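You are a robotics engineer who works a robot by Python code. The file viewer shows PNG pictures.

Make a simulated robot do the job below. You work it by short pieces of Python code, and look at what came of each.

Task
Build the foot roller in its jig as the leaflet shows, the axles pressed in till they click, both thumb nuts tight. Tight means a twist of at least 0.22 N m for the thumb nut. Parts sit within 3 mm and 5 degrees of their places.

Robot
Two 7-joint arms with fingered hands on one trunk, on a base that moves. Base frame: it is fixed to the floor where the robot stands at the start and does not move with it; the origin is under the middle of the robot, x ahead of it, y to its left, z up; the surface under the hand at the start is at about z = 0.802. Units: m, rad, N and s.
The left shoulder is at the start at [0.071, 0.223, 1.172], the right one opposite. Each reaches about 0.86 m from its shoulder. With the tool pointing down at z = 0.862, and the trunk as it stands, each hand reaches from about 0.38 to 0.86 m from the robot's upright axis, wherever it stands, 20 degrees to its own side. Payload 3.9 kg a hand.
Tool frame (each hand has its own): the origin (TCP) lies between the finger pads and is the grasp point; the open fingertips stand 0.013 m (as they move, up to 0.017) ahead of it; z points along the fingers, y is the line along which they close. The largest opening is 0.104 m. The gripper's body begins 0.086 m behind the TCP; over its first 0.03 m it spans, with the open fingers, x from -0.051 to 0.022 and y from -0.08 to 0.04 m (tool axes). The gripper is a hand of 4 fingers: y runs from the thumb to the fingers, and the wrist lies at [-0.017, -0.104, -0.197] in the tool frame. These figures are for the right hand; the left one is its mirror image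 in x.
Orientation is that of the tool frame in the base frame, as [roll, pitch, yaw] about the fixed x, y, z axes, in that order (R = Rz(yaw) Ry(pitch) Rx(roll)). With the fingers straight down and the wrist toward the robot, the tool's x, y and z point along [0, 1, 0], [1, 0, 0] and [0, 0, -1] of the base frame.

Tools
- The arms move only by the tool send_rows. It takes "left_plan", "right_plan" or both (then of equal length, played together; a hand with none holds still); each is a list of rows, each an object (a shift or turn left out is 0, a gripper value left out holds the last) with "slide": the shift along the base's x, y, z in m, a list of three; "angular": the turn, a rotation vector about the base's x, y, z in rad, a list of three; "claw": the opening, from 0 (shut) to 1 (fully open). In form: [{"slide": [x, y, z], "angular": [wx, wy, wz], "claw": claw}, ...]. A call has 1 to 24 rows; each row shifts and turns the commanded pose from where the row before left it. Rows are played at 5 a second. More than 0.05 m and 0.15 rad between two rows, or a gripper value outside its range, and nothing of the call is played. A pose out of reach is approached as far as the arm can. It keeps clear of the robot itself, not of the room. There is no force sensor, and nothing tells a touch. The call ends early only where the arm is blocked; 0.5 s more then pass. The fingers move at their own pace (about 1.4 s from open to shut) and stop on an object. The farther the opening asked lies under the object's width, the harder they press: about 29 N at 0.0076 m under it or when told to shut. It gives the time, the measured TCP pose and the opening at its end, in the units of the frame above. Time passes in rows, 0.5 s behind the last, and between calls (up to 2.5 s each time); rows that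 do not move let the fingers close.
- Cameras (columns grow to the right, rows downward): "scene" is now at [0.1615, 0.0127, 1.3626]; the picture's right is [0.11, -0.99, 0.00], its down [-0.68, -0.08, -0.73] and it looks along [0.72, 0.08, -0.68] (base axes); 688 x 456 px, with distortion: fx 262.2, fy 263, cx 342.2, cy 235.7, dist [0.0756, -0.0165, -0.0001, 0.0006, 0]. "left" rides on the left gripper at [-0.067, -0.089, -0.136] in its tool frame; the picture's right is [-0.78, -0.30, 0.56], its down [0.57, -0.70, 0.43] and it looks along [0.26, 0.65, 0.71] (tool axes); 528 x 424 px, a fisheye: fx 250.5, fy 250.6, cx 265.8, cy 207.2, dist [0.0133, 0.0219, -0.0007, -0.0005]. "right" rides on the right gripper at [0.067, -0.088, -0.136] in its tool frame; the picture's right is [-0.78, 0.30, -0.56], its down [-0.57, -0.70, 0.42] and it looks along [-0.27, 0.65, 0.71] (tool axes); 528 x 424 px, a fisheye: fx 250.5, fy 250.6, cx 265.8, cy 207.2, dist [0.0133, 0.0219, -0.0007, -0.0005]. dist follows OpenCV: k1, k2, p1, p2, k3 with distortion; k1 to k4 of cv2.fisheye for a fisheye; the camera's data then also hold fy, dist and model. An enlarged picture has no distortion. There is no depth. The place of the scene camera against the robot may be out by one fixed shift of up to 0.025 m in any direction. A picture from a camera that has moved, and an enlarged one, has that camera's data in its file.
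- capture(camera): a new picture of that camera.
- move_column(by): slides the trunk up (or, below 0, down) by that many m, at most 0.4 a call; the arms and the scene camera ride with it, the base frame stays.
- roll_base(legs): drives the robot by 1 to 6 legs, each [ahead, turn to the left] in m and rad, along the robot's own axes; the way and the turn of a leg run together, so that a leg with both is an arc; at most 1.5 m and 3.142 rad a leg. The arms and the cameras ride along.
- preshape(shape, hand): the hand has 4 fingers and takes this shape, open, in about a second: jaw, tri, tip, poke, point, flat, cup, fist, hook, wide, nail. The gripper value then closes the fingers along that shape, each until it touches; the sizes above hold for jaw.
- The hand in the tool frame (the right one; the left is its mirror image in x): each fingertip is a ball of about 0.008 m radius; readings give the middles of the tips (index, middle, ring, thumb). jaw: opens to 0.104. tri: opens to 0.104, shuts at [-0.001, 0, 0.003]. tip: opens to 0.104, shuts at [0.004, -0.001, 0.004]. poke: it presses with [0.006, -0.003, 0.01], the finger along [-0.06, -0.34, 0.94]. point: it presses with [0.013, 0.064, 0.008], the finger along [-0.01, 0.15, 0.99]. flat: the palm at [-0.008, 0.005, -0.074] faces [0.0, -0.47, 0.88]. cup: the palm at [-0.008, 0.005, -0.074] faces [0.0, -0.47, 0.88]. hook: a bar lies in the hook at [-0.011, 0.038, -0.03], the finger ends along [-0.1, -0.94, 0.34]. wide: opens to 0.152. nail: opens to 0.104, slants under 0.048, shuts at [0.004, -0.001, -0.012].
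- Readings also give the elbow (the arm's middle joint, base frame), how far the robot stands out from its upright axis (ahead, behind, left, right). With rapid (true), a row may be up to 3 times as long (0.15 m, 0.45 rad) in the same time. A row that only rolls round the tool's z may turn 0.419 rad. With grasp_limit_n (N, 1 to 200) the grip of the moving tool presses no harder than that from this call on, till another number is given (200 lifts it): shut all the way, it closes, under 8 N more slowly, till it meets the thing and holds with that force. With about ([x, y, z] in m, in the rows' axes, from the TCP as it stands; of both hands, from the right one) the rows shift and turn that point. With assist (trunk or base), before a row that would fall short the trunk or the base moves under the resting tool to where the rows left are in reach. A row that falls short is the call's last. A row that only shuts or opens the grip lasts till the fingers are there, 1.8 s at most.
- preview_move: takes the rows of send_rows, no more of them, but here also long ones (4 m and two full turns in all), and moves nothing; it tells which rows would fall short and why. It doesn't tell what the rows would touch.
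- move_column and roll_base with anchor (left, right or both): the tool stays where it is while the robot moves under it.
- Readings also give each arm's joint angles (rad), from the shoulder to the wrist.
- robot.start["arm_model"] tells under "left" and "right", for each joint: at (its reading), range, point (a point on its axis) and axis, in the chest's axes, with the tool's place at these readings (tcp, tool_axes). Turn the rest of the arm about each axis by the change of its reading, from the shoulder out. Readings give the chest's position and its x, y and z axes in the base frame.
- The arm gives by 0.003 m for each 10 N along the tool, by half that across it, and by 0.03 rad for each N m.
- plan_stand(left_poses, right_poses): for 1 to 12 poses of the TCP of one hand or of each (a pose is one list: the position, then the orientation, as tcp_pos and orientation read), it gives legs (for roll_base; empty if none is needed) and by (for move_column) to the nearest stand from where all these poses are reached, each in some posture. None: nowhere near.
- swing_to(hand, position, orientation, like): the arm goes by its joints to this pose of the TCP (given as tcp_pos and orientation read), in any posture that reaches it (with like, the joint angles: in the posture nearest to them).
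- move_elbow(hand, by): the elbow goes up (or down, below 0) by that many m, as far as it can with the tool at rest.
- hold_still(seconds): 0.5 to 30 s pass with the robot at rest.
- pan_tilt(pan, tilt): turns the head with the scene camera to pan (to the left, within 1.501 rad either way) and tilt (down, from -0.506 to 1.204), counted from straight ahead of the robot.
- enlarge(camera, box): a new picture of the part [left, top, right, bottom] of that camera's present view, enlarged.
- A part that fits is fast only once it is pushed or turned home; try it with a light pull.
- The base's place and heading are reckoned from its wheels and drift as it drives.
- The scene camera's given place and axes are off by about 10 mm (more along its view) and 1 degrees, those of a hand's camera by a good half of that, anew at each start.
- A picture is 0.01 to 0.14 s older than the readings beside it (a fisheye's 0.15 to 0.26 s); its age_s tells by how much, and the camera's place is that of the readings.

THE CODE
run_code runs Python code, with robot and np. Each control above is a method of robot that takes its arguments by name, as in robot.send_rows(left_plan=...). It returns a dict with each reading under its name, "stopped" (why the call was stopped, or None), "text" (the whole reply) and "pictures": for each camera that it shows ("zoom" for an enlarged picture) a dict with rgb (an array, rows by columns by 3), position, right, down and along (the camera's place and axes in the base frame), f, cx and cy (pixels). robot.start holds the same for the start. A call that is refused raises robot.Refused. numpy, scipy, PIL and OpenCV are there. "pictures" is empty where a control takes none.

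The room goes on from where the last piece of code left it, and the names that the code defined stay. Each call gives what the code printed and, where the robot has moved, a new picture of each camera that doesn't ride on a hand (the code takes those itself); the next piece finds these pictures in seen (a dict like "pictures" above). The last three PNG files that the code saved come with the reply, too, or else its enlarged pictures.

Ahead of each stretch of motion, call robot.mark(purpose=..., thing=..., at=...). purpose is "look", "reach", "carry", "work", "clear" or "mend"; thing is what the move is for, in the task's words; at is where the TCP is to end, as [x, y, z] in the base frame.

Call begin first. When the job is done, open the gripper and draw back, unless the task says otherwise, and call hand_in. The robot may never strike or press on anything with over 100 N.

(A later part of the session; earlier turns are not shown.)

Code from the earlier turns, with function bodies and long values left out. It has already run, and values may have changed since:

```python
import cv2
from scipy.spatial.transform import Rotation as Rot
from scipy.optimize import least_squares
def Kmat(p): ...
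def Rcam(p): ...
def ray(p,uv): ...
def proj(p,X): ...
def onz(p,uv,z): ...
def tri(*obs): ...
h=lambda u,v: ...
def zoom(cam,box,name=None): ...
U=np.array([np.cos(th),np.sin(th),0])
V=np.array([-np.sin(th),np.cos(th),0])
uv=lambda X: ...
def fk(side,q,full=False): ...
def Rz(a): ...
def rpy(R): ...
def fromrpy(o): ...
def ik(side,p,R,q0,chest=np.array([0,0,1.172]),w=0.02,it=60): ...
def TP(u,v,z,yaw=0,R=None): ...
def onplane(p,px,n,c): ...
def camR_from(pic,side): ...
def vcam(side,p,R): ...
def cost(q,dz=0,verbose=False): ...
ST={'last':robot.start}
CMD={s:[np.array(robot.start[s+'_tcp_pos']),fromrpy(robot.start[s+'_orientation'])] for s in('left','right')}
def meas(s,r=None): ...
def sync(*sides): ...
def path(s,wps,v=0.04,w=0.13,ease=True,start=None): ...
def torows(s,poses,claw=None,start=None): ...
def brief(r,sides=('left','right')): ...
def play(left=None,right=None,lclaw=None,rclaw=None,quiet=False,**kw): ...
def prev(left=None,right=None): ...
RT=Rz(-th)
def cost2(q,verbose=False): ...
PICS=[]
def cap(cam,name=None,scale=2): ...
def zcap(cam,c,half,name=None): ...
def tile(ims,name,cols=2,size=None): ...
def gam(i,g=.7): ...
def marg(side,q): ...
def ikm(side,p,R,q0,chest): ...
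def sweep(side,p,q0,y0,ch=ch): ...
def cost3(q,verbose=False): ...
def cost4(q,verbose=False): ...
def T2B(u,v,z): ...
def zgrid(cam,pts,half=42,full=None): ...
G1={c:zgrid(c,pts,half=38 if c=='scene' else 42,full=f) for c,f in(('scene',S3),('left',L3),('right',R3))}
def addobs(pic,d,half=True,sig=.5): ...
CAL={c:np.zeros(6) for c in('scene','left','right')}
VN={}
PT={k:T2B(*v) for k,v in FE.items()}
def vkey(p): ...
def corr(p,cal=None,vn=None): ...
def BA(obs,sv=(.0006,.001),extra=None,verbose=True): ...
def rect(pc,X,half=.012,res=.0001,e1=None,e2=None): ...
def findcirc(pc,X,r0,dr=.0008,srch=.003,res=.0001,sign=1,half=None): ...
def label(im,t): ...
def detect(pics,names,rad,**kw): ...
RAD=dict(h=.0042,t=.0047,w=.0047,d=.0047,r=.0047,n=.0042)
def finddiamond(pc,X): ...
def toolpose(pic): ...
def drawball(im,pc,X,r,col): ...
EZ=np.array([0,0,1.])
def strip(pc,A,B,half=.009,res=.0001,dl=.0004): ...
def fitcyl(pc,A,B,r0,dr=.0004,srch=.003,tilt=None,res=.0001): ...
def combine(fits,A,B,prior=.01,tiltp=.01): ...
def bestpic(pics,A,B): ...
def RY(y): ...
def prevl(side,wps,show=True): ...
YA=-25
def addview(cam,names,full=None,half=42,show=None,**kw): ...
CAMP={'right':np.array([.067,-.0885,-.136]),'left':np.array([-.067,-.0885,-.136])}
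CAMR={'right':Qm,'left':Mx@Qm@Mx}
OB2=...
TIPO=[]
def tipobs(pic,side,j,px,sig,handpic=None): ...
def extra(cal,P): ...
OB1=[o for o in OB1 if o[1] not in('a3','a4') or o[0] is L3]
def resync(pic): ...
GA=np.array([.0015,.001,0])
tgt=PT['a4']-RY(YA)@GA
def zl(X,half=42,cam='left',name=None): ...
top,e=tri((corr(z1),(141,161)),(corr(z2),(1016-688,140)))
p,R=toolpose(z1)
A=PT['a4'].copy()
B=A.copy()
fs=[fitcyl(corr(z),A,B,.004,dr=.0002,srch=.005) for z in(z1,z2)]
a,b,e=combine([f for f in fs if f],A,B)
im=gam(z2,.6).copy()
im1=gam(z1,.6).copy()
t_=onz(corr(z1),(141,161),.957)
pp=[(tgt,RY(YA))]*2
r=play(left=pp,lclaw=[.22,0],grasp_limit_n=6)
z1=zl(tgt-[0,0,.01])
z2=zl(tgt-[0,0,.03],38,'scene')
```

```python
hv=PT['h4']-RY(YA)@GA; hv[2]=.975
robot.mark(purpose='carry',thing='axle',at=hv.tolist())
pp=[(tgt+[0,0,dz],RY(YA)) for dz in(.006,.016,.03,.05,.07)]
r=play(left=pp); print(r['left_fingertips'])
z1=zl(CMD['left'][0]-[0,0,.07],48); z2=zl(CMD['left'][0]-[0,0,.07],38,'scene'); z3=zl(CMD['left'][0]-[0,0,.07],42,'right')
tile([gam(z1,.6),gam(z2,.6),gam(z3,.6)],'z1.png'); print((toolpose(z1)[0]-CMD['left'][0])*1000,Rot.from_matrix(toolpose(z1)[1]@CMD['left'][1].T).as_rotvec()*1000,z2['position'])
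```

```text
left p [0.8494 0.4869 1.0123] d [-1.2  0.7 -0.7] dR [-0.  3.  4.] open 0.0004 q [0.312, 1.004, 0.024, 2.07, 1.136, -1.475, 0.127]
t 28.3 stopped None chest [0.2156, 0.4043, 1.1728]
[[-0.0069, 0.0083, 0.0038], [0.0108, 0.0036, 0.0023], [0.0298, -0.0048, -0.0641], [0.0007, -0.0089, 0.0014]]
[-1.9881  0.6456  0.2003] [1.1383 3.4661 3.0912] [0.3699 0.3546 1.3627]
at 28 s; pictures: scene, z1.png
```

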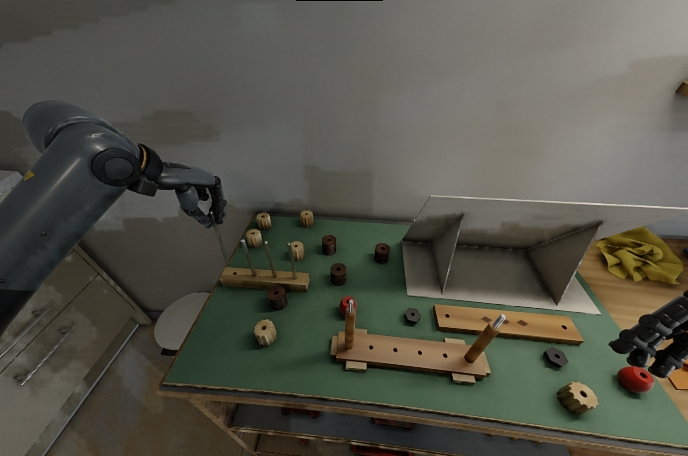

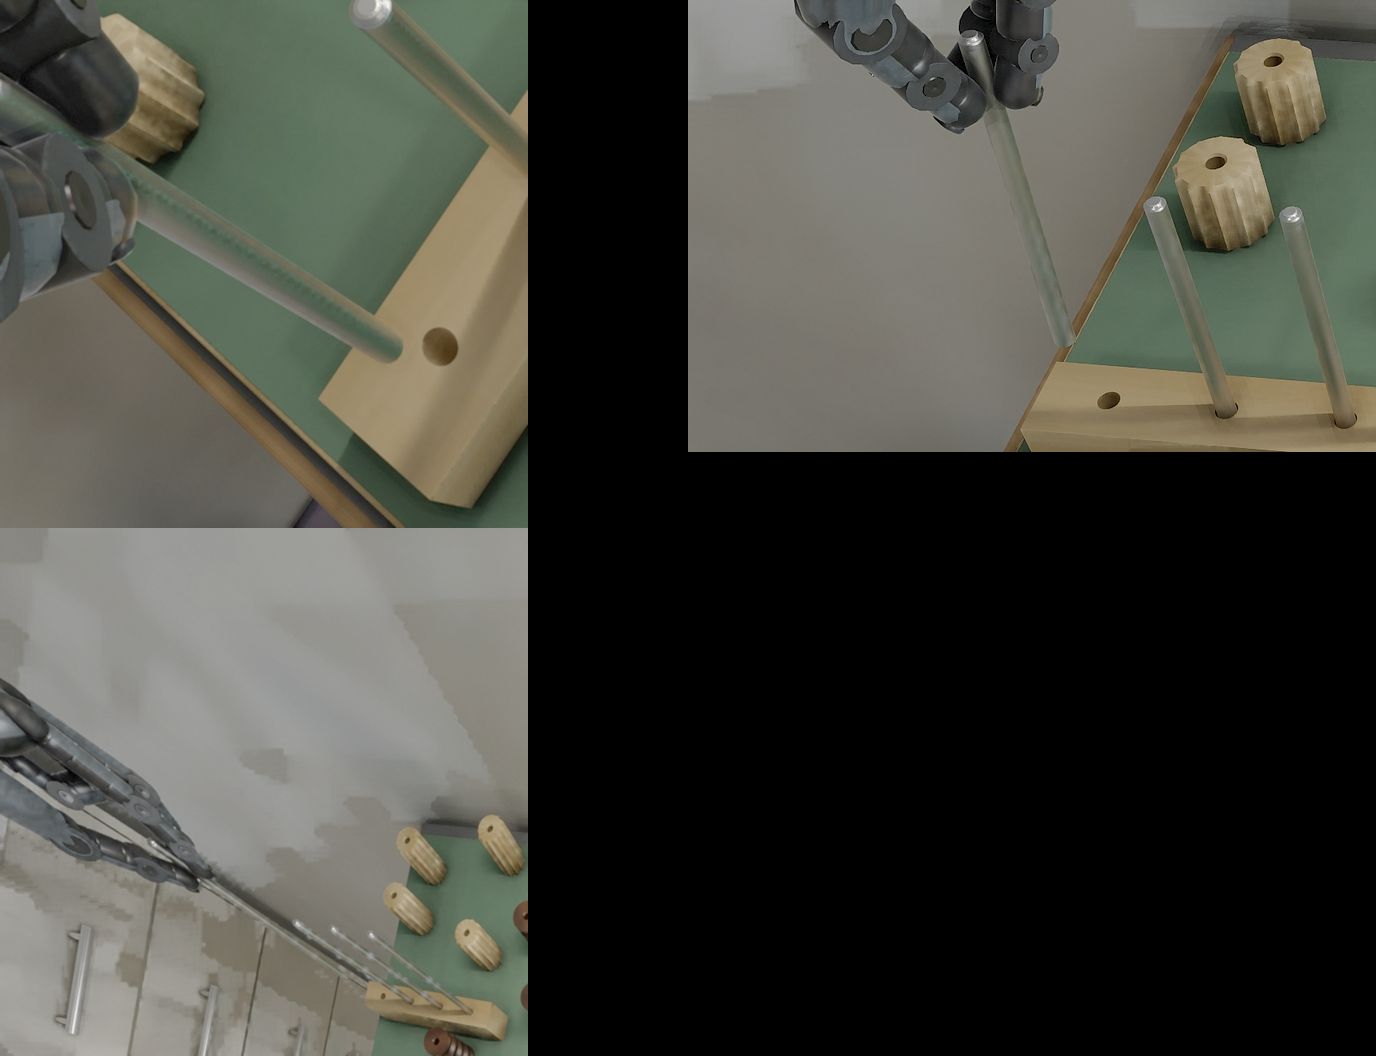

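```python
pp=path('left',[(T2B(.55,.72,1.018),None),(T2B(.515,.60,1.018),None),(T2B(.51,.42,1.018),None),(T2B(.472,.30,1.005),None),(hv,None)],v=.04)
print(len(pp)); r=play(left=pp); print(r['left_fingertips'])
def look3(X,halves=(42,38,42)):
    return [zl(X,hh,c) for c,hh in zip(('left','scene','right'),halves)]
Z=look3(PT['h4']+[0,0,.03])
tile([gam(z,.7) for z in Z],'z1.png'); z1=Z[0]; print((toolpose(z1)[0]-CMD['left'][0])*1000,Rot.from_matrix(toolpose(z1)[1]@CMD['left'][1].T).as_rotvec()*1000,Z[1]['position'])
L5=cap('left','l.png')
```

```text
15
left p [0.5346 0.0892 0.9742] d [-0.8 -1.  -0.8] dR [-2.  5.  2.] open 0.0 q [1.018, 0.209, -1.14, 2.04, 0.463, -1.749, 1.239]
t 31.8 stopped None chest [0.2152, 0.4045, 1.1709]
[[-0.0073, 0.0081, 0.0045], [0.0108, 0.0036, 0.0023], [0.0298, -0.0048, -0.0641], [-0.0001, -0.0092, 0.0036]]
[-1.3739 -1.7105 -0.9022] [-4.8103  3.6142  3.2793] [0.3699 0.3546 1.3621]
at 32 s; pictures: scene, z1.png, l.png
```

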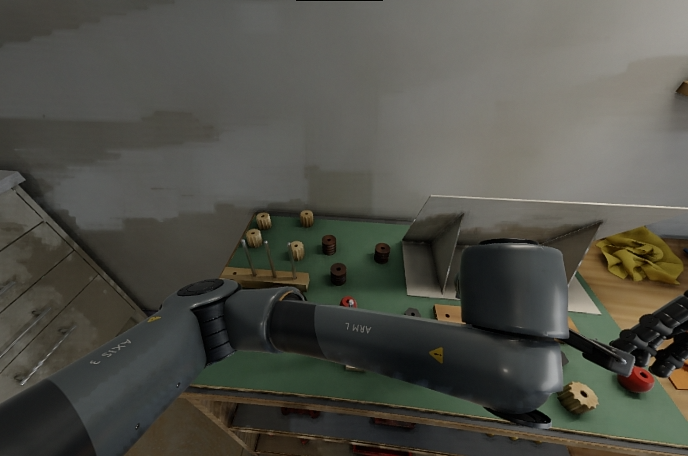

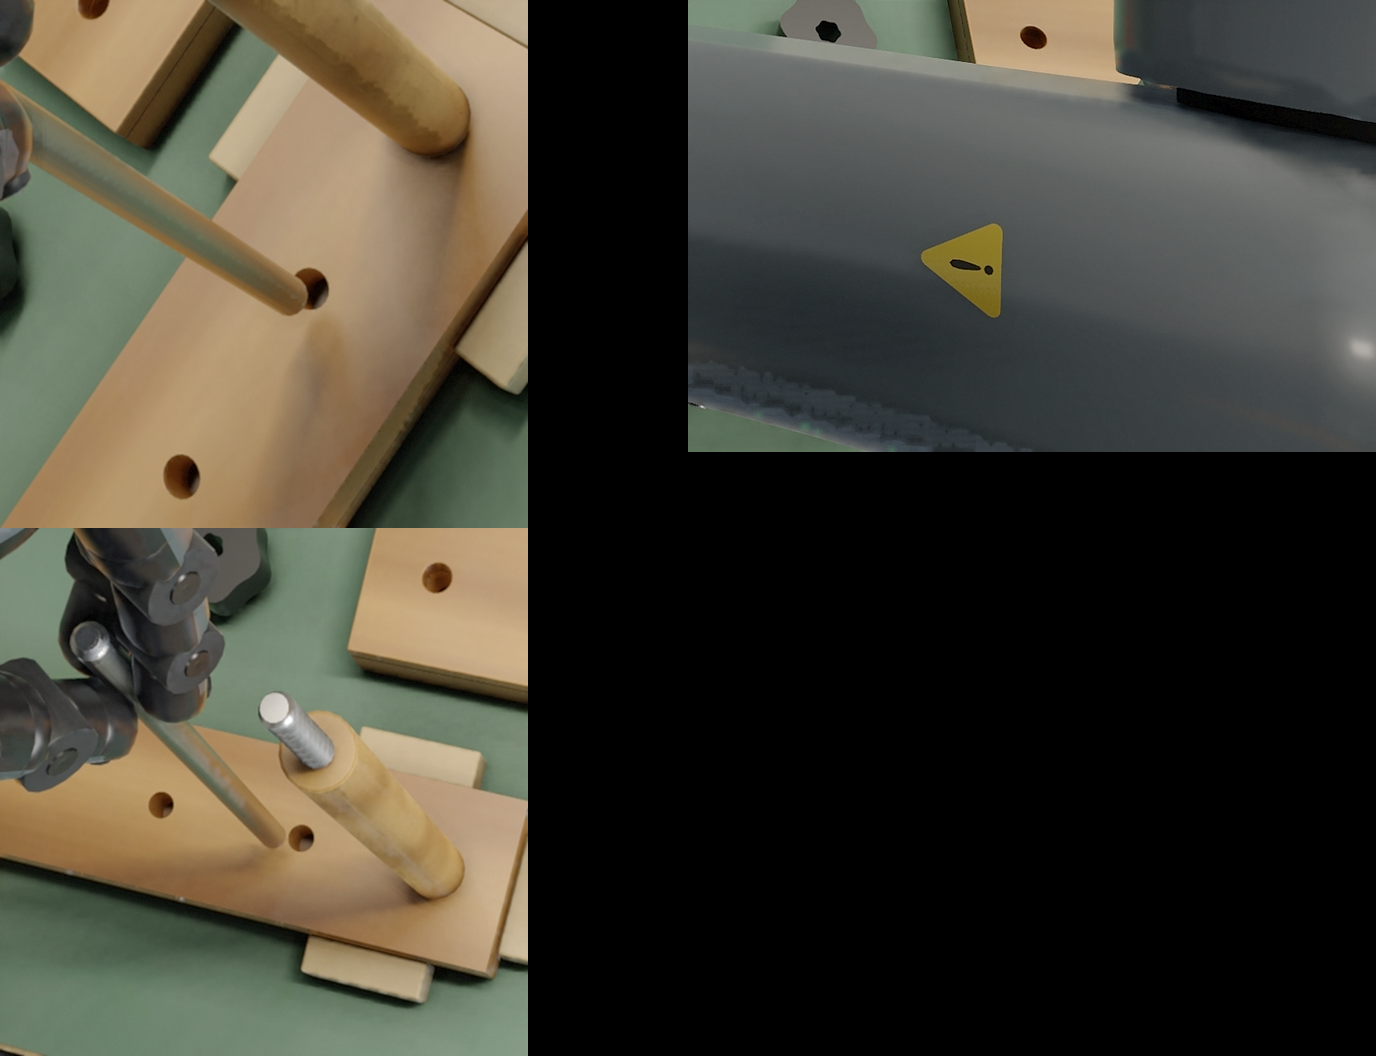

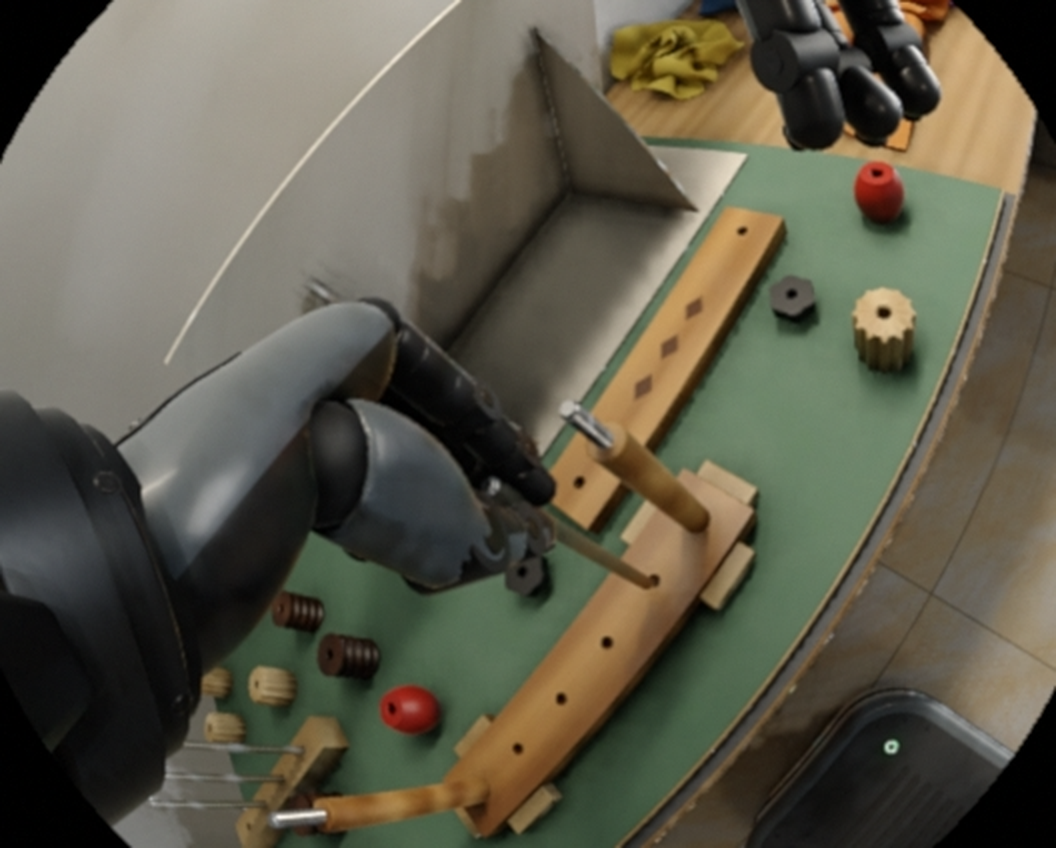

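```python
g5,Dn=addview('left',['h1','h2','h3','h4','t1','t2','g1','g2','g3','n2','w6','r2','r1','sR','d2','d3'],full=L5,show='z1.png')
g5r,Dr=addview('right',['h2','h3','h4','t1','t2','sR'],show='z2.png')
def finddisc(pics,k,r0=.003):
    out=[]
    for pic in pics:
        pc=corr(pic); px=proj(pc,PT[k]); H_,W_=pic['rgb'].shape[:2]
        if 50<px[0]<W_-50 and 50<px[1]<H_-50: out.append((pic,rect(pc,PT[k],.008)[0]))
    return out
vs=finddisc(g5+[Z[2]]+G1['right']+G1['scene'],'sR')
tile([cv2.resize(gam(v[1]),(322,322)) for v in vs],'z3.png',cols=4); print([(v[0]['cam']) for v in vs])
```

```text
h1 [-3.1  0.3] 3.9 0.41 | h2 [-3.1  1. ] 4.6 0.43 | h3 [-4.9  1.9] 4.1 1.64 | h4 [-2.9  3. ] 5.3 0.51 | t1 [-3.2  2.1] 4.8 0.33 | t2 [-3.3  0.2] 3.6 0.37 | n2 [-3.2  2.3] 3.9 0.53 | w6 [-3.1  0.9] 4.3 0.56 | r2 [-3.2 -0.7] 4.3 0.6 | r1 [-3.3  0.3] 4.0 0.6 | d2 [-3.3  0.3] 3.7 0.57 | d3 [-3.4 -0.5] 3.3 0.52 | 
h2 [-1.9 -1.5] 4.9 0.49 | h3 [-1.3  2.3] 4.1 1.46 | h4 [-1.4  2.1] 4.1 1.43 | t1 [-1.  2.] 4.6 1.47 | t2 [-1.4  1.3] 4.5 1.66 | 
['left', 'right', 'right', 'right', 'scene', 'scene']
at 32 s; pictures: z1.png, z2.png, z3.png
```

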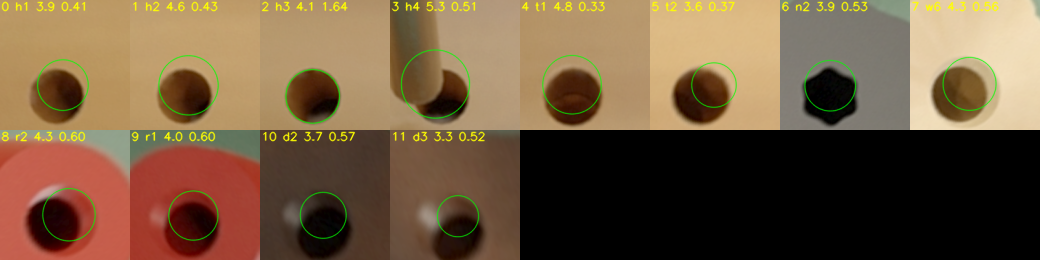

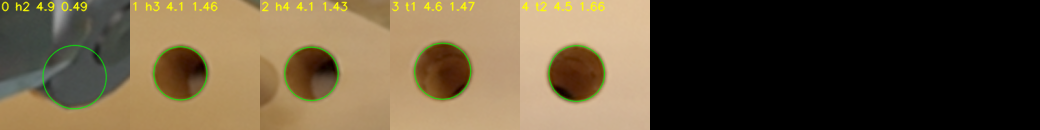

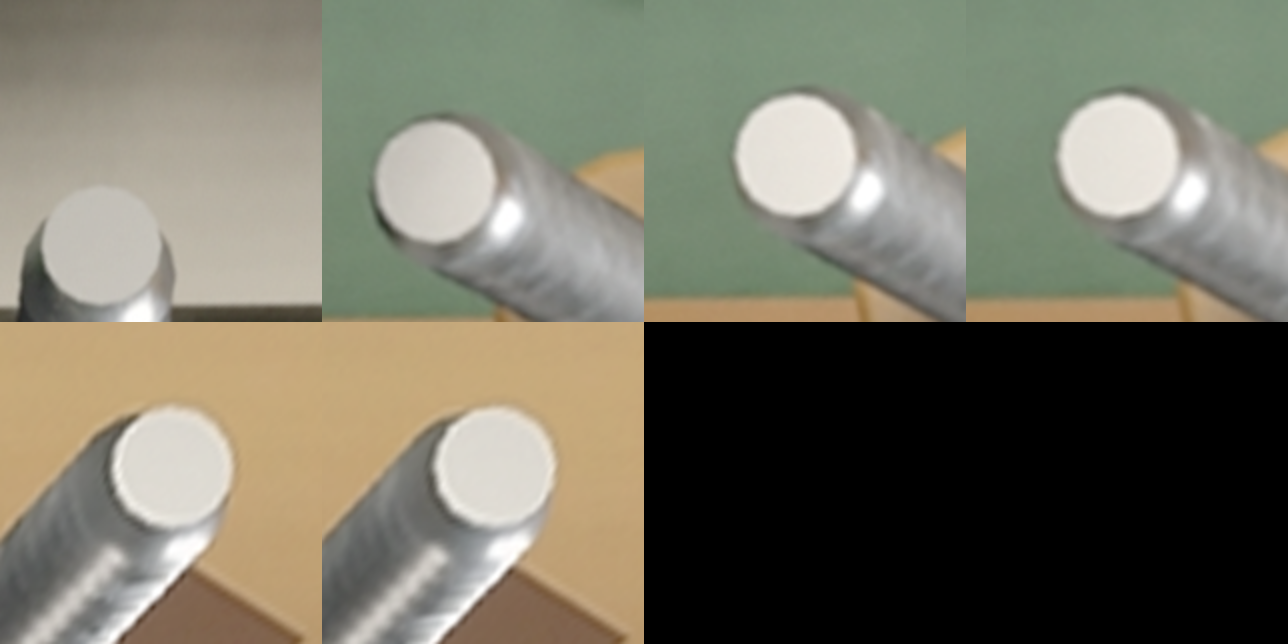

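```python
def good(d,ms=1.0):
    k=d['k'][0]
    lo,hi={'h':(.0038,.0044),'t':(.0042,.0048),'n':(.0039,.0045)}.get(k,(.0041,.00465))
    return d['score']>ms and lo<=d['r']<=hi
def showD(Dn,name):
    tile([label(cv2.resize(d['vis'],(130,130),interpolation=cv2.INTER_AREA),f"{i} {d['k']} {d['r']*1000:.1f} {d['score']:.2f}") for i,d in enumerate(Dn)],name,cols=10)
def prD(Dn):
    for d in Dn: print(d['k'],((d['X']-PT[d['k']])@RT.T*1000)[:2].round(1),round(d['r']*1000,1),round(d['score'],2),'' if good(d) else 'X',end=' | ')
    print()
Dn=detect(g5,['h1','h2','h3','t1','t2','n2','w6','r2','r1','d2','d3'],RAD,srch=.006); prD(Dn)
g5s,Ds=addview('scene',['t1','n1','w6','w3','w4','w5','d2','d3','d4'],half=38,srch=.005)
showD(Dn+Ds,'z1.png')
for d in Dn+Dr+Ds:
    if good(d): OB2.append((d['pic'],d['k'],d['px'],.9 if d['k'][0] in 'wdr' else .4))
for (pic,_),(x,y) in zip([vs[0],vs[1],vs[2],vs[4]],[(101,245),(436-322,181),(795-644,156),(172,467-322)]):
    X=PT['sR']-(x-160.5)*5e-5*V-(y-160.5)*5e-5*U; OB2.append((pic,'sR',proj(corr(pic),X),.6))
OB1=[o for o in OB1 if o[1]!='sR']
for o in range(len(TIPO)): TIPO[o]=TIPO[o][:4]+(TIPO[o][4]*2.5,)
dd=BA(OB2+OB1,sv=(.0012,.002),extra=extra); print(extra(CAL,PT).round(1))
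print([(p['cam'],p['stand'],k,e.round(1).tolist()) for p,k,e in dd if np.linalg.norm(e)>2.5])
for k in sorted(PT): print(k,uv(PT[k]),end=' ')
```

```text
h1 [-4.9  1.3] 4.1 1.51  | h2 [-4.9  1.6] 4.1 1.62  | h3 [-4.8  1.9] 4.1 1.64  | t1 [-5.2  2. ] 4.5 1.58  | t2 [-5.   2.2] 4.4 1.62  | n2 [-4.9  2.3] 4.1 1.73  | w6 [-4.8  2.5] 4.4 1.67  | r2 [-4.8  1.9] 4.3 1.5  | r1 [-5.6  0.6] 4.4 1.31  | d2 [-6.2  0.2] 4.3 1.07  | d3 [-6.7 -1. ] 3.4 0.86 X | 
t1 [-0.5 -2.6] 4.6 1.99 | n1 [-0.4 -2.5] 4.3 1.7 | w6 [-0.7 -2.7] 4.5 2.15 | w3 [-0.5 -3. ] 4.4 1.42 | w4 [-0.6 -2.8] 4.4 1.47 | w5 [-0.5 -2.8] 4.5 1.55 | d3 [-0.6 -2.6] 4.5 1.34 | d2 [-0.5 -2.5] 4.6 1.32 | d4 [ 0.2 -2.4] 4.4 1.38 | 
cost 35.40173850387948 n 608
scene [-0.3 -5.5 12.6 -4.2 12.7 -1.7] +- [1.3 1.3 1.6 1.9 1.9 1.9]
left [ 0.  -2.1 -6.9 -8.9  7.   5.8] +- [0.9 0.9 1.6 1.9 1.8 1.8]
right [  0.9   0.   -5.9   3.5 -11.5   4.1] +- [1.  1.  1.5 1.7 1.8 2. ]
drift [0.0007 0.004  0.0061]
   left [0.3781 0.3167 1.2021] [ 0.   0.2  0.1 -0.2  0.   0.1]
   left [0.3781 0.3168 1.2021] [-0.6  0.1 -0.2  0.4 -0.3 -0.2]
   left [0.3782 0.3167 1.202 ] [-0.9  0.4  0.5  0.2  0.1  0.1]
   left [0.4251 0.1078 1.1104] [-0.1 -1.3  0.3 -1.2 -1.5  0.8]
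   left [0.6876 0.5553 1.203 ] [ 0.6 -0.2  0.2  1.   0.2  0.8]
   left [0.7403 0.5052 1.1283] [ 0.7 -0.1 -1.2 -0.3  1.7 -1.1]
   right [ 0.3504 -0.3177  1.2505] [-0.4 -0.8 -0.2  1.4 -1.8  2.7]
   right [ 0.4113 -0.007   1.2055] [-1.3  0.6  0.1 -1.7 -1.  -0.3]
   right [ 0.4197 -0.0232  1.2494] [ 0.8 -0.7  0.4 -0.1  1.4  0.5]
   right [ 0.4205 -0.0235  1.2483] [ 0.   0.6 -0.8 -0.5  0.7  1.7]
   right [ 0.7477 -0.2638  1.3311] [ 0.2  0.3  0.2  1.1 -0.4 -4.4]
   scene [0.1612 0.0128 1.3628] [ 1.5  0.   0.  -0.   1.3  0.1]
   scene [0.1614 0.0126 1.3615] [ 1.2 -0.   0.1 -0.   1.5 -0. ]
   scene [0.1615 0.0127 1.3626] [ 0.5  0.2 -0.1 -0.5  0.8 -0.2]
   scene [0.3698 0.355  1.3628] [-0.3  0.1 -0.1 -0.1 -0.6 -0.2]
   scene [0.3699 0.3546 1.3621] [-1.  -0.2  0.3 -0.  -1.2  0.3]
   scene [0.37   0.3544 1.3627] [-1.4  0.   0.2  0.3 -0.8 -0.1]
[ 0.6  0.5  0.2  0.7 -0.2 -0.2  0.7 -0.  -0.2  0.   0.3  0.1 -0.6 -0.2 -0.6 -0.2]
[('scene', 0, 'd1', [-2.2, 1.9])]
a1 [0.6079 0.6198 0.9583] a2 [0.6069 0.6698 0.9576] a3 [0.6093 0.7199 0.9558] a4 [0.6083 0.7702 0.9568] d1 [0.554  0.6494 0.8505] d2 [0.6362 0.5162 0.8507] d3 [0.7362 0.5538 0.8506] d4 [0.7191 0.4064 0.8517] g1 [0.5522 0.1846 0.829 ] g2 [0.5527 0.1486 0.8292] g3 [0.5533 0.1127 0.829 ] h1 [0.4629 0.431  0.8282] h2 [0.4631 0.383  0.8283] h3 [0.4633 0.3351 0.8284] h4 [0.4636 0.2871 0.8286] n1 [0.5458 0.34   0.8284] n2 [0.4901 0.0757 0.8286] r1 [0.5475 0.4847 0.8509] r2 [ 0.4632 -0.0349  0.8516] sL [0.4635 0.4754 0.9823] sR [0.4636 0.2425 0.986 ] t1 [0.5512 0.2654 0.8284] t2 [0.5546 0.0317 0.8286] w1 [0.4704 0.6503 0.8505] w2 [0.7403 0.7693 0.8501] w3 [0.8162 0.7662 0.8502] w4 [0.8422 0.638  0.8505] w5 [0.7042 0.6391 0.8504] w6 [0.4187 0.0814 0.8513]
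at 32 s; pictures: z1.png
```

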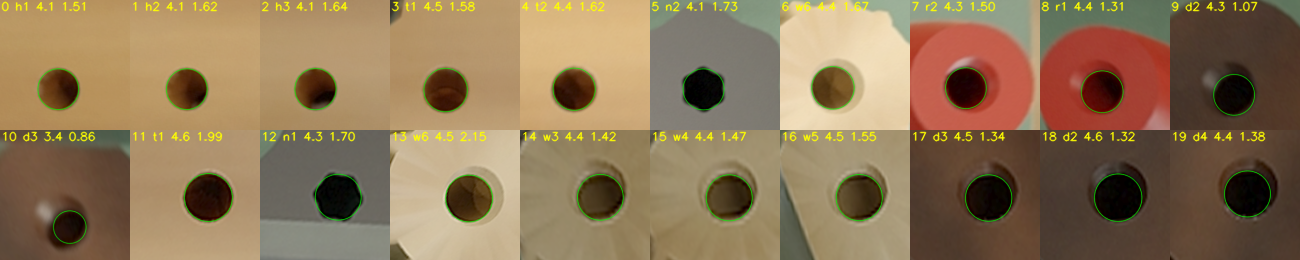

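```python
def resect(pics,names,srch=.004,verbose=True,show=None,more=()):
    Dn=[d for d in detect(pics,names,RAD,srch=srch)]
    if show and Dn: showD(Dn,show)
    ob=[(d['pic'],d['k'],d['px'],.9 if d['k'][0] in 'wdr' else .4) for d in Dn if good(d)]+list(more)
    key=vkey(pics[0])
    def f(x): return np.concatenate([(proj(corr(p,vn={key:x}),PT[k])-px)/sg for p,k,px,sg in ob]+[x/np.r_[[.001]*3,[.002]*3]])
    s=least_squares(f,np.zeros(6),x_scale=1e-3,loss='soft_l1',f_scale=2.); VN[key]=s.x
    if verbose: print(pics[0]['cam'],'resect',[o[1] for o in ob],(s.x*1000).round(1),'res px',np.abs(s.fun[:-6]*np.repeat([o[3] for o in ob],2)).max().round(2) if ob else None)
    return ob
def truetool(pic):
    """tool pose in the map, from the resected camera"""
    s=pic['cam']; pc=corr(pic); R=Rcam(pc)@Rot.from_rotvec(CAL[s][3:]).as_matrix().T; o=pc['position']-R@CAL[s][:3]
    Rt=R@CAMR[s].T; return o-Rt@CAMP[s],Rt
def drawcyl(im,pc,a,b,r,col=(0,255,0)):
    ax=(b-a)/np.linalg.norm(b-a); e1=np.cross(ax,[1,0,0]); e1/=np.linalg.norm(e1); e2=np.cross(ax,e1); t=np.linspace(0,2*np.pi,40)
    for c in(a,b):
        P=proj(pc,c+r*(np.cos(t)[:,None]*e1+np.sin(t)[:,None]*e2)); cv2.polylines(im,[np.round(P*16).astype(np.int32)],True,col,1,cv2.LINE_AA,4)
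def axleline(Zs,A,B,srch=.007,name='z1.png',tilt=.012):
    fs=[fitcyl(corr(z),A,B,.004,dr=.0002,srch=srch,tilt=tilt) for z in Zs]; a,b,e=combine(fs,A,B,prior=.05,tiltp=.05)
    fs=[fitcyl(corr(z),a,b,.004,dr=.0002,srch=.001) for z in Zs]; a,b,e=combine(fs,a,b,prior=.05,tiltp=.05)
    return a,b,fs
def atz(a,b,z): return a+(b-a)*(z-a[2])/(b[2]-a[2])
pT,RTl=truetool(Z[0]); print('true-cmd',(pT-CMD['left'][0])*1000,Rot.from_matrix(RTl@CMD['left'][1].T).as_rotvec()*1000)
A=pT+RTl@(GA+[0,0,.035]); B=pT+RTl@(GA+[0,0,.12])
a,b,fs=axleline([Z[0],Z[2]],A,B); print(uv(a),uv(b),[(f['r'],f['score']) for f in fs])
print('at rail',(uv(atz(a,b,.8286))-uv(PT['h4']))*1000,'tilt deg',np.degrees(((b-a)@RT.T)[:2]/(a-b)[2]))
top,e=tri((corr(Z[2]),(88,638-528)),(corr(L5),h(491,485))); print('top',uv(top),e,uv(atz(a,b,top[2])))
ims=[]
for z in(Z[0],Z[2]):
    im=gam(z).copy(); drawcyl(im,corr(z),atz(a,b,.84),atz(a,b,.9),.004); drawcyl(im,corr(z),PT['h4'],PT['h4']-[0,0,1e-5],.00415,(255,0,0)); c=proj(corr(z),PT['h4']).astype(int)
    ims.append(cv2.resize(im[c[1]-70:c[1]+50,c[0]-80:c[0]+40],(480,480),interpolation=cv2.INTER_CUBIC))
tile(ims+[f['vis'] for f in fs],'z1.png')
```

```text
true-cmd [-0.8098 -2.641  -0.3545] [-3.2729  2.375   4.0518]
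[0.464  0.2834 0.9396] [0.4599 0.2885 0.8546] [(np.float64(0.0039002934697166193), np.float64(1.5341982860671357)), (np.float64(0.0039000000000000003), np.float64(1.692706315479382))]
at rail [-4.9493  2.9804  0.0489] tilt deg [-2.7809  3.4952]
top [0.4666 0.2796 0.993 ] [0.0008, 0.0008] [0.4666 0.2801 0.993 ]
at 32 s; pictures: z1.png
```

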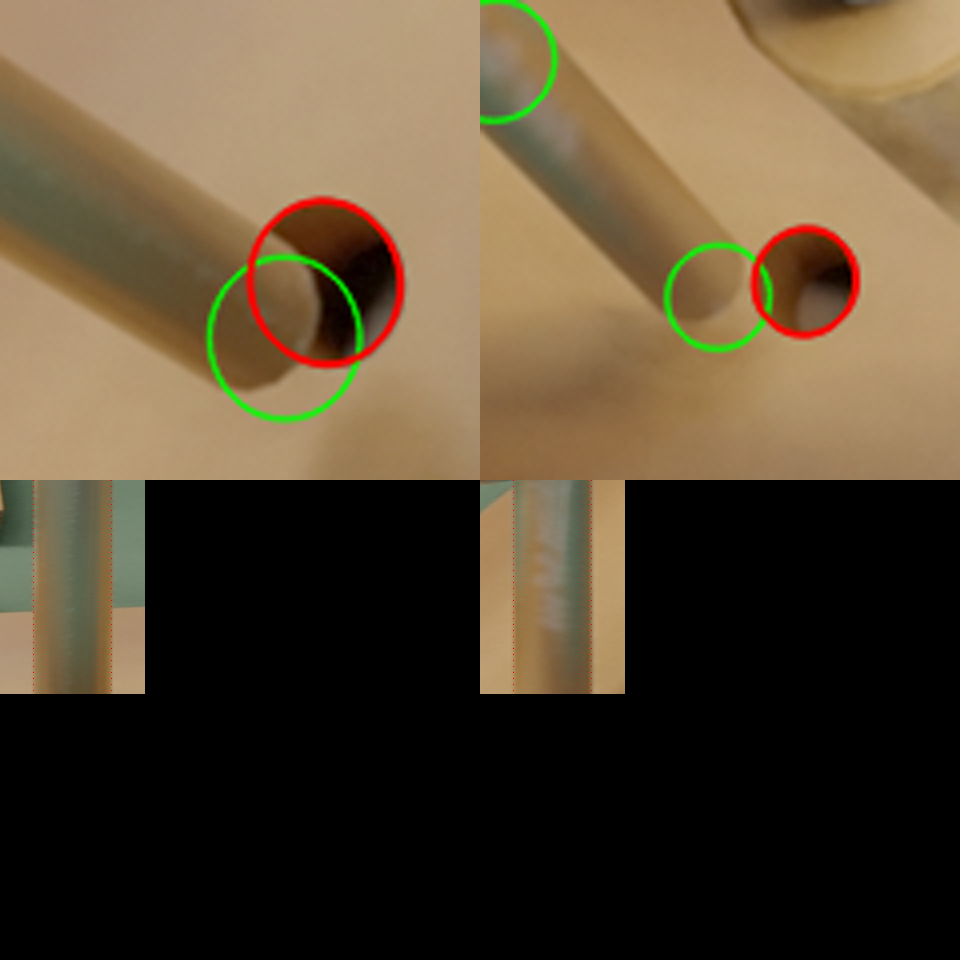

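```python
def alignmove(side,pT,a,b,ztip,target):
    d=(b-a)/np.linalg.norm(b-a); c=np.cross(d,-EZ); Q=Rot.from_rotvec(c/max(np.linalg.norm(c),1e-9)*np.arcsin(np.linalg.norm(c))).as_matrix()
    tip=atz(a,b,ztip); pn=target+Q@(pT-tip)
    return CMD[side][0]+pn-pT,Q@CMD[side][1]
pn,Rn=alignmove('left',pT,a,b,.844,PT['h4']+[0,0,.004]); print((pn-CMD['left'][0])*1000)
r=play(left=path('left',[(pn,Rn)],v=.006,w=.04,ease=False)); print(r['left_fingertips'])
def measure_axle(hk,names,ztop=None,show=True,zr=None):
    H=PT[hk]; Zl=zl(H+[0,0,.03],42,'left'); Zr=zl(H+[0,0,.03],42,'right')
    gl=zgrid('left',[PT[k] for k in names]); gr=zgrid('right',[PT[k] for k in names])
    for p in PICS: p.setdefault('stand',1)
    resect(gl+[Zl],names); resect(gr+[Zr],names)
    pT,RTl=truetool(Zl); print('true-cmd',((pT-CMD['left'][0])*1000).round(1),(Rot.from_matrix(RTl@CMD['left'][1].T).as_rotvec()*1000).round(1))
    G=pT+RTl@GA; A=G-[0,0,.035]; B=G.copy(); B[2]=max(G[2]-.122,H[2]+.008)
    if zr is not None: A=atz(*zr,A[2]); B=atz(*zr,B[2])
    a,b,fs=axleline([Zl,Zr],A,B); print([(round(f['r']*1000,2),round(f['score'],2)) for f in fs])
    print('at rail',((uv(atz(a,b,H[2]))-uv(H))*1000)[:2].round(2),'tilt deg',np.degrees(((b-a)@RT.T)[:2]/(a-b)[2]).round(2),'tcp z',pT[2].round(4))
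    ztip=G[2]-GLEN; ims=[]
    for z in(Zl,Zr):
        im=gam(z).copy(); im=cv2.resize(im,None,fx=3,fy=3,interpolation=cv2.INTER_CUBIC); pc=corr(z); pc.update(f=pc['f']*3,cx=pc['cx']*3+1,cy=pc['cy']*3+1)
        drawcyl(im,pc,atz(a,b,ztip+.0015),atz(a,b,.9),.004); drawcyl(im,pc,H,H-[0,0,1e-5],.00415,(255,0,0)); c=np.clip(proj(pc,H).astype(int),300,1284)
        ims.append(im[c[1]-260:c[1]+200,c[0]-260:c[0]+200])
    if show: tile(ims+[gam(Zl),gam(Zr)],'z1.png')
    return pT,a,b,ztip,Zl,Zr
GLEN=pT[2]-.844; print(GLEN)
NM=['h1','h2','h3','h4','t1','t2','n1','n2','w6']
pT,a,b,ztip,Zl,Zr=measure_axle('h4',NM,zr=(PT['h4']+EZ,PT['h4']))
```

```text
[  0.2393   6.2929 -11.202 ]
left p [0.5353 0.097  0.9621] d [-0.3  0.5 -1.7] dR [-4.  9.  1.] open 0.0 q [0.958, 0.269, -1.185, 2.105, 0.367, -1.679, 1.271]
t 32.8 stopped None chest [0.2152, 0.4045, 1.1709]
[[-0.0073, 0.0081, 0.0045], [0.0105, 0.004, 0.0032], [0.0298, -0.0048, -0.0641], [0.0007, -0.0079, 0.0018]]
0.13064547286977202
left resect ['h1', 'h2', 'h3', 'n1', 't1', 't2', 'n2', 'w6'] [ 1.1 -0.9 -0.3  1.1 -0.9 -1.4] res px 0.28
right resect ['h3', 'n1', 't1', 't2'] [ 0.6 -0.5  0.5  0.9  1.2  0.2] res px 0.13
true-cmd [-1.7 -1.8 -1.3] [-3.4  9.1  3.4]
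[(np.float64(3.9), np.float64(1.63)), (np.float64(3.9), np.float64(1.65))]
at rail [-3.05 -3.34] tilt deg [-1.39 -1.44] tcp z 0.9625
at 33 s; pictures: scene, z1.png
```

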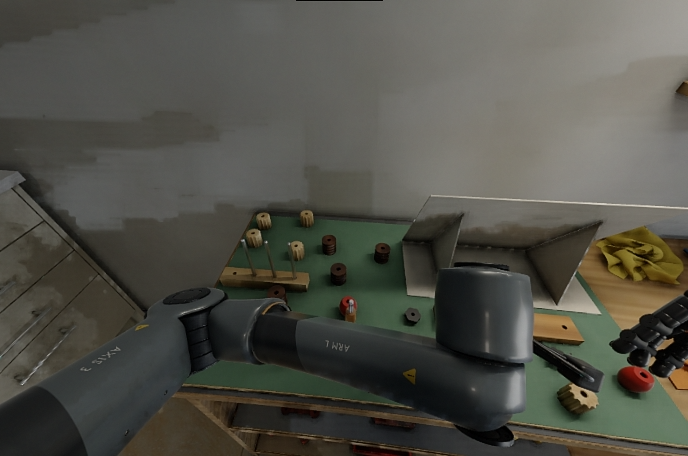

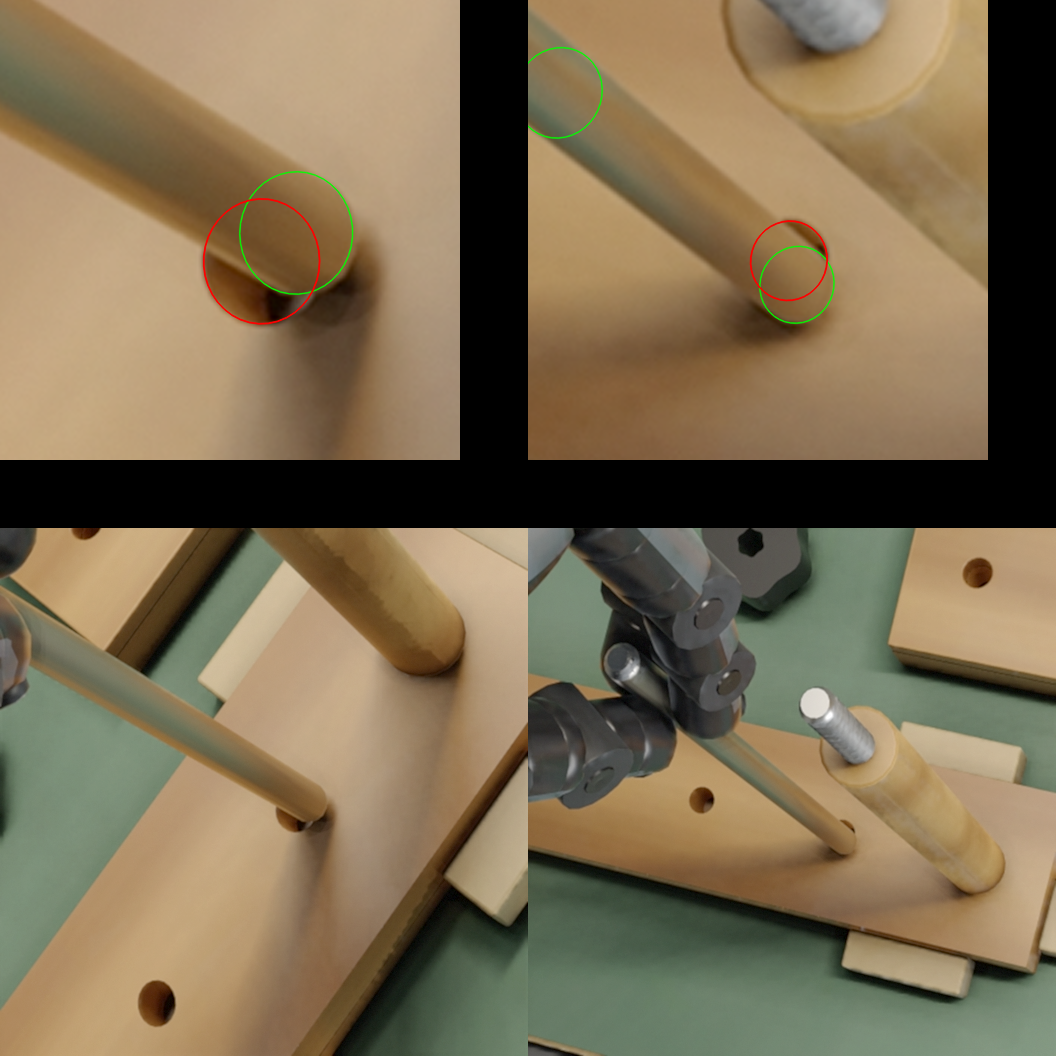

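```python
def intool(pT,Zl,a,b):
    R=truetool(Zl)[1]; a2=R.T@(a-pT); b2=R.T@(b-pT); return (atz(a2,b2,.004)*1000).round(1),(atz(a2,b2,.13)*1000).round(1)
print('before',intool(pT,Zl,a,b))
pn,Rn=alignmove('left',pT,a,b,ztip,PT['h4']+[0,0,.003]); print((pn-CMD['left'][0])*1000)
r=play(left=path('left',[(pn,Rn)],v=.006,w=.03,ease=False)); print(r['left_fingertips'])
pT,a,b,ztip,Zl,Zr=measure_axle('h4',NM,zr=(PT['h4']+EZ,PT['h4'])); print('after',intool(pT,Zl,a,b))
```

```text
before (array([1.3, 3.7, 4. ]), array([  2.6,  -6. , 130. ]))
[-0.2007  0.041  -0.3218]
left p [0.5353 0.097  0.9621] d [-0.1  0.5 -1.4] dR [1. 4. 2.] open 0.0 q [0.979, 0.26, -1.206, 2.098, 0.349, -1.702, 1.269]
t 33.5 stopped None chest [0.215, 0.4043, 1.1709]
[[-0.0073, 0.0081, 0.0045], [0.0105, 0.004, 0.0032], [0.0298, -0.0048, -0.0641], [0.0007, -0.0079, 0.0018]]
left resect ['h1', 'h2', 'h3', 'n1', 't1', 't2', 'n2', 'w6'] [-1.  -0.7  1.3  3.9  4.8 -9.9] res px 0.48
right resect ['h3', 'n1', 't1', 't2'] [ 0.4 -0.8  0.4  0.6  1.1  0.1] res px 0.14
true-cmd [-1.  -1.8 -1.2] [-9.5  9.9  5.1]
[(np.float64(3.9), np.float64(1.62)), (np.float64(3.9), np.float64(1.61))]
at rail [-0.4  -0.24] tilt deg [-0.65 -0.3 ] tcp z 0.9623
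after (array([1.5, 4. , 4. ]), array([  2.3,  -7.3, 130. ]))
at 33 s; pictures: scene, z1.png
```

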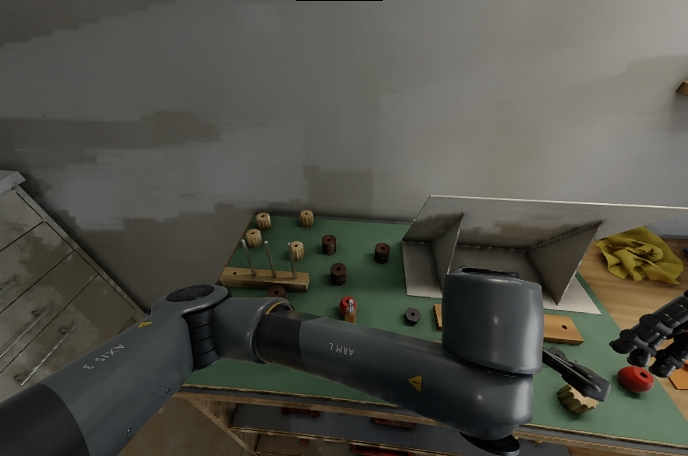

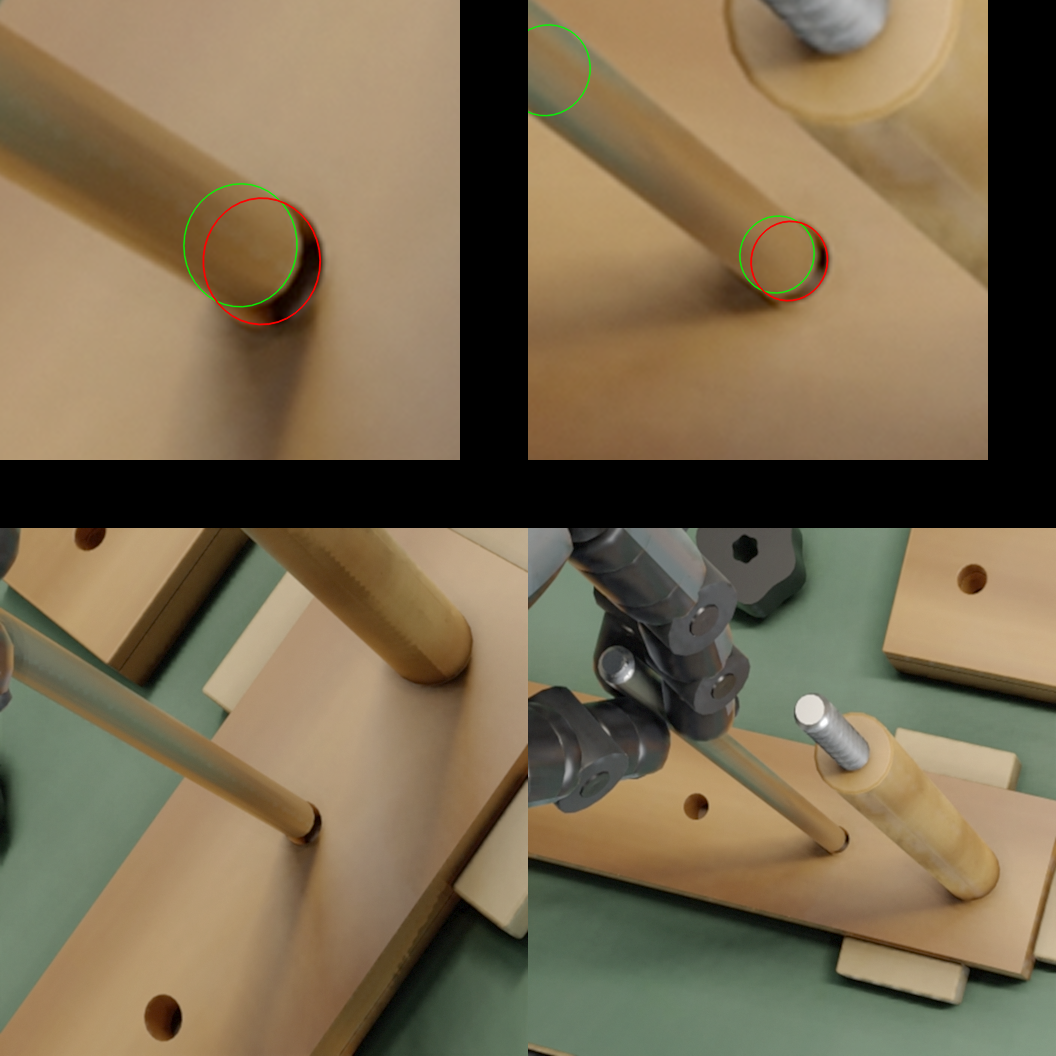

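```python
print([ (vkey(p),p['age_s']) for p in PICS[-22:] if p['cam']=='left'])
pT,a,b,ztip,Zl,Zr=measure_axle('h4',NM,zr=(PT['h4']+EZ,PT['h4'])); print('after',intool(pT,Zl,a,b)); print(vkey(Zl))
```

```text
[(('left', np.float64(0.4237), np.float64(0.1248), np.float64(1.0951), np.float64(0.646), np.float64(-0.345), np.float64(-0.681)), 0.214), (('left', np.float64(0.4175), np.float64(0.1233), np.float64(1.0916), np.float64(0.671), np.float64(-0.334), np.float64(-0.662)), 0.217), (('left', np.float64(0.4175), np.float64(0.1233), np.float64(1.0916), np.float64(0.671), np.float64(-0.334), np.float64(-0.662)), 0.217), (('left', np.float64(0.4175), np.float64(0.1233), np.float64(1.0916), np.float64(0.671), np.float64(-0.334), np.float64(-0.662)), 0.217), (('left', np.float64(0.4175), np.float64(0.1233), np.float64(1.0916), np.float64(0.671), np.float64(-0.334), np.float64(-0.662)), 0.217), (('left', np.float64(0.4175), np.float64(0.1233), np.float64(1.0916), np.float64(0.671), np.float64(-0.334), np.float64(-0.662)), 0.217), (('left', np.float64(0.4175), np.float64(0.1233), np.float64(1.0916), np.float64(0.671), np.float64(-0.334), np.float64(-0.662)), 0.217), (('left', np.float64(0.4175), np.float64(0.1233), np.float64(1.0916), np.float64(0.671), np.float64(-0.334), np.float64(-0.662)), 0.217), (('left', np.float64(0.4175), np.float64(0.1233), np.float64(1.0916), np.float64(0.671), np.float64(-0.334), np.float64(-0.662)), 0.217), (('left', np.float64(0.4175), np.float64(0.1233), np.float64(1.0916), np.float64(0.671), np.float64(-0.334), np.float64(-0.662)), 0.217)]
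left resect ['h1', 'h2', 'h3', 'n1', 't1', 't2', 'n2', 'w6'] [-1.  -0.8  1.3  3.8  4.8 -9.9] res px 0.5
right resect ['h3', 'n1', 't1', 't2'] [ 0.4 -0.7  0.4  0.9  1.  -0.1] res px 0.1
true-cmd [-1.  -1.8 -1.2] [-9.4  9.9  5.2]
[(np.float64(3.9), np.float64(1.65)), (np.float64(3.9), np.float64(1.62))]
at rail [-0.42 -0.29] tilt deg [-0.63 -0.29] tcp z 0.9623
after (array([1.5, 4. , 4. ]), array([  2.2,  -7.3, 130. ]))
('left', np.float64(0.4175), np.float64(0.1233), np.float64(1.0916), np.float64(0.671), np.float64(-0.334), np.float64(-0.662))
at 33 s; pictures: z1.png
```

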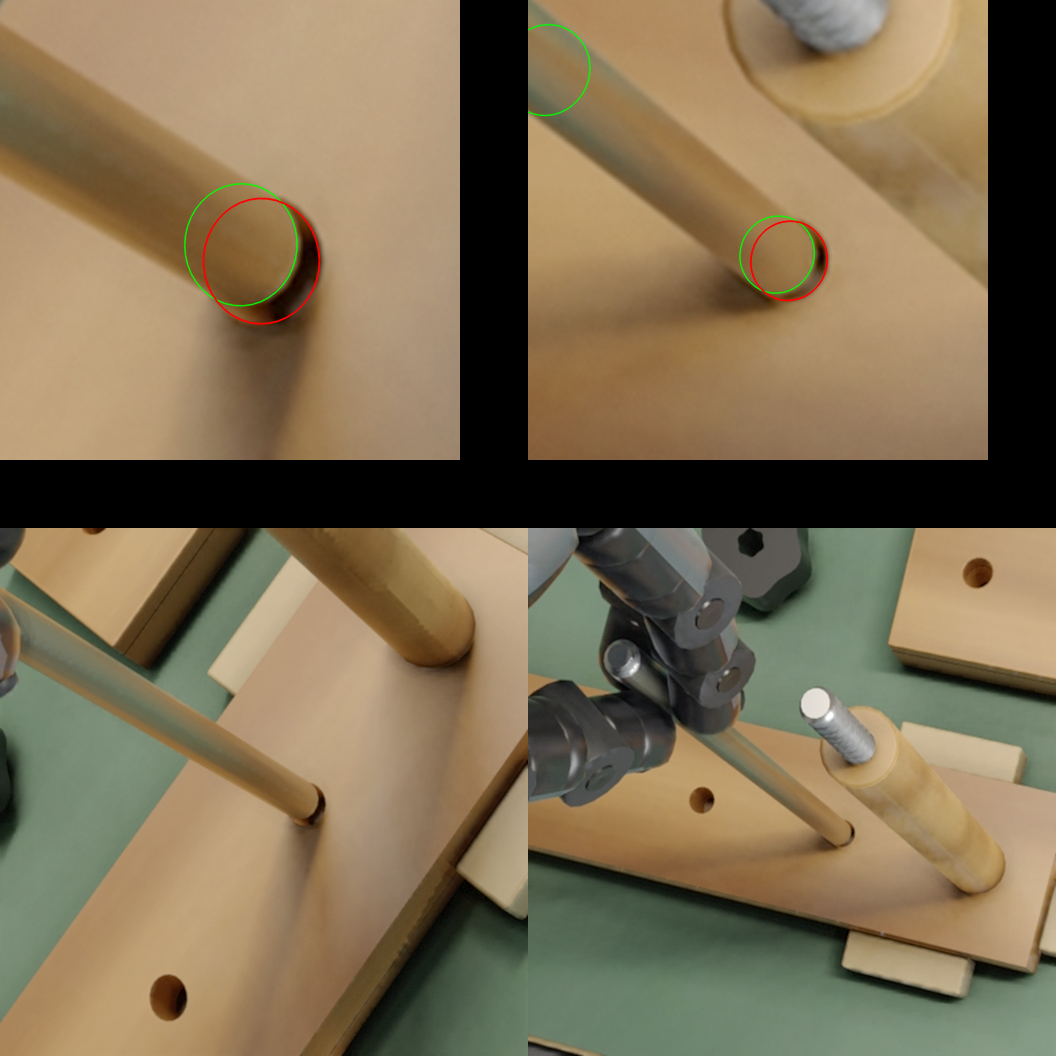

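```python
r=robot.hold_still(seconds=.5); ST['last']=r; brief(r,('left',)); print(r['left_fingertips'])
pT,a,b,ztip,Zl,Zr=measure_axle('h4',NM,zr=(PT['h4']+EZ,PT['h4'])); print('after',intool(pT,Zl,a,b)); print(vkey(Zl))
```

```text
left p [0.5353 0.097  0.9619] d [-0.1  0.5 -1.6] dR [0. 5. 2.] open 0.0 q [0.977, 0.26, -1.206, 2.096, 0.349, -1.7, 1.269]
t 34.0 stopped None chest [0.2151, 0.4044, 1.1709]
[[-0.0073, 0.0081, 0.0045], [0.0105, 0.004, 0.0032], [0.0298, -0.0048, -0.0641], [0.0007, -0.0079, 0.0018]]
left resect ['h1', 'h2', 'h3', 'n1', 't1', 't2', 'n2', 'w6'] [ 0.9 -0.8  1.5  1.4 -2.2 -0.9] res px 0.29
right resect ['h3', 'n1', 't1', 't2'] [ 0.5 -0.8  0.4  0.7  1.1  0.3] res px 0.1
true-cmd [-1.1 -1.5 -1.8] [-1.4  3.   3.8]
[(np.float64(3.9), np.float64(1.58)), (np.float64(3.9), np.float64(1.6))]
at rail [-0.25  0.82] tilt deg [-0.34  0.07] tcp z 0.9617
after (array([1.4, 3.7, 4. ]), array([  1.8,  -7.2, 130. ]))
('left', np.float64(0.4178), np.float64(0.1234), np.float64(1.0916), np.float64(0.67), np.float64(-0.334), np.float64(-0.662))
at 34 s; pictures: scene, z1.png
```

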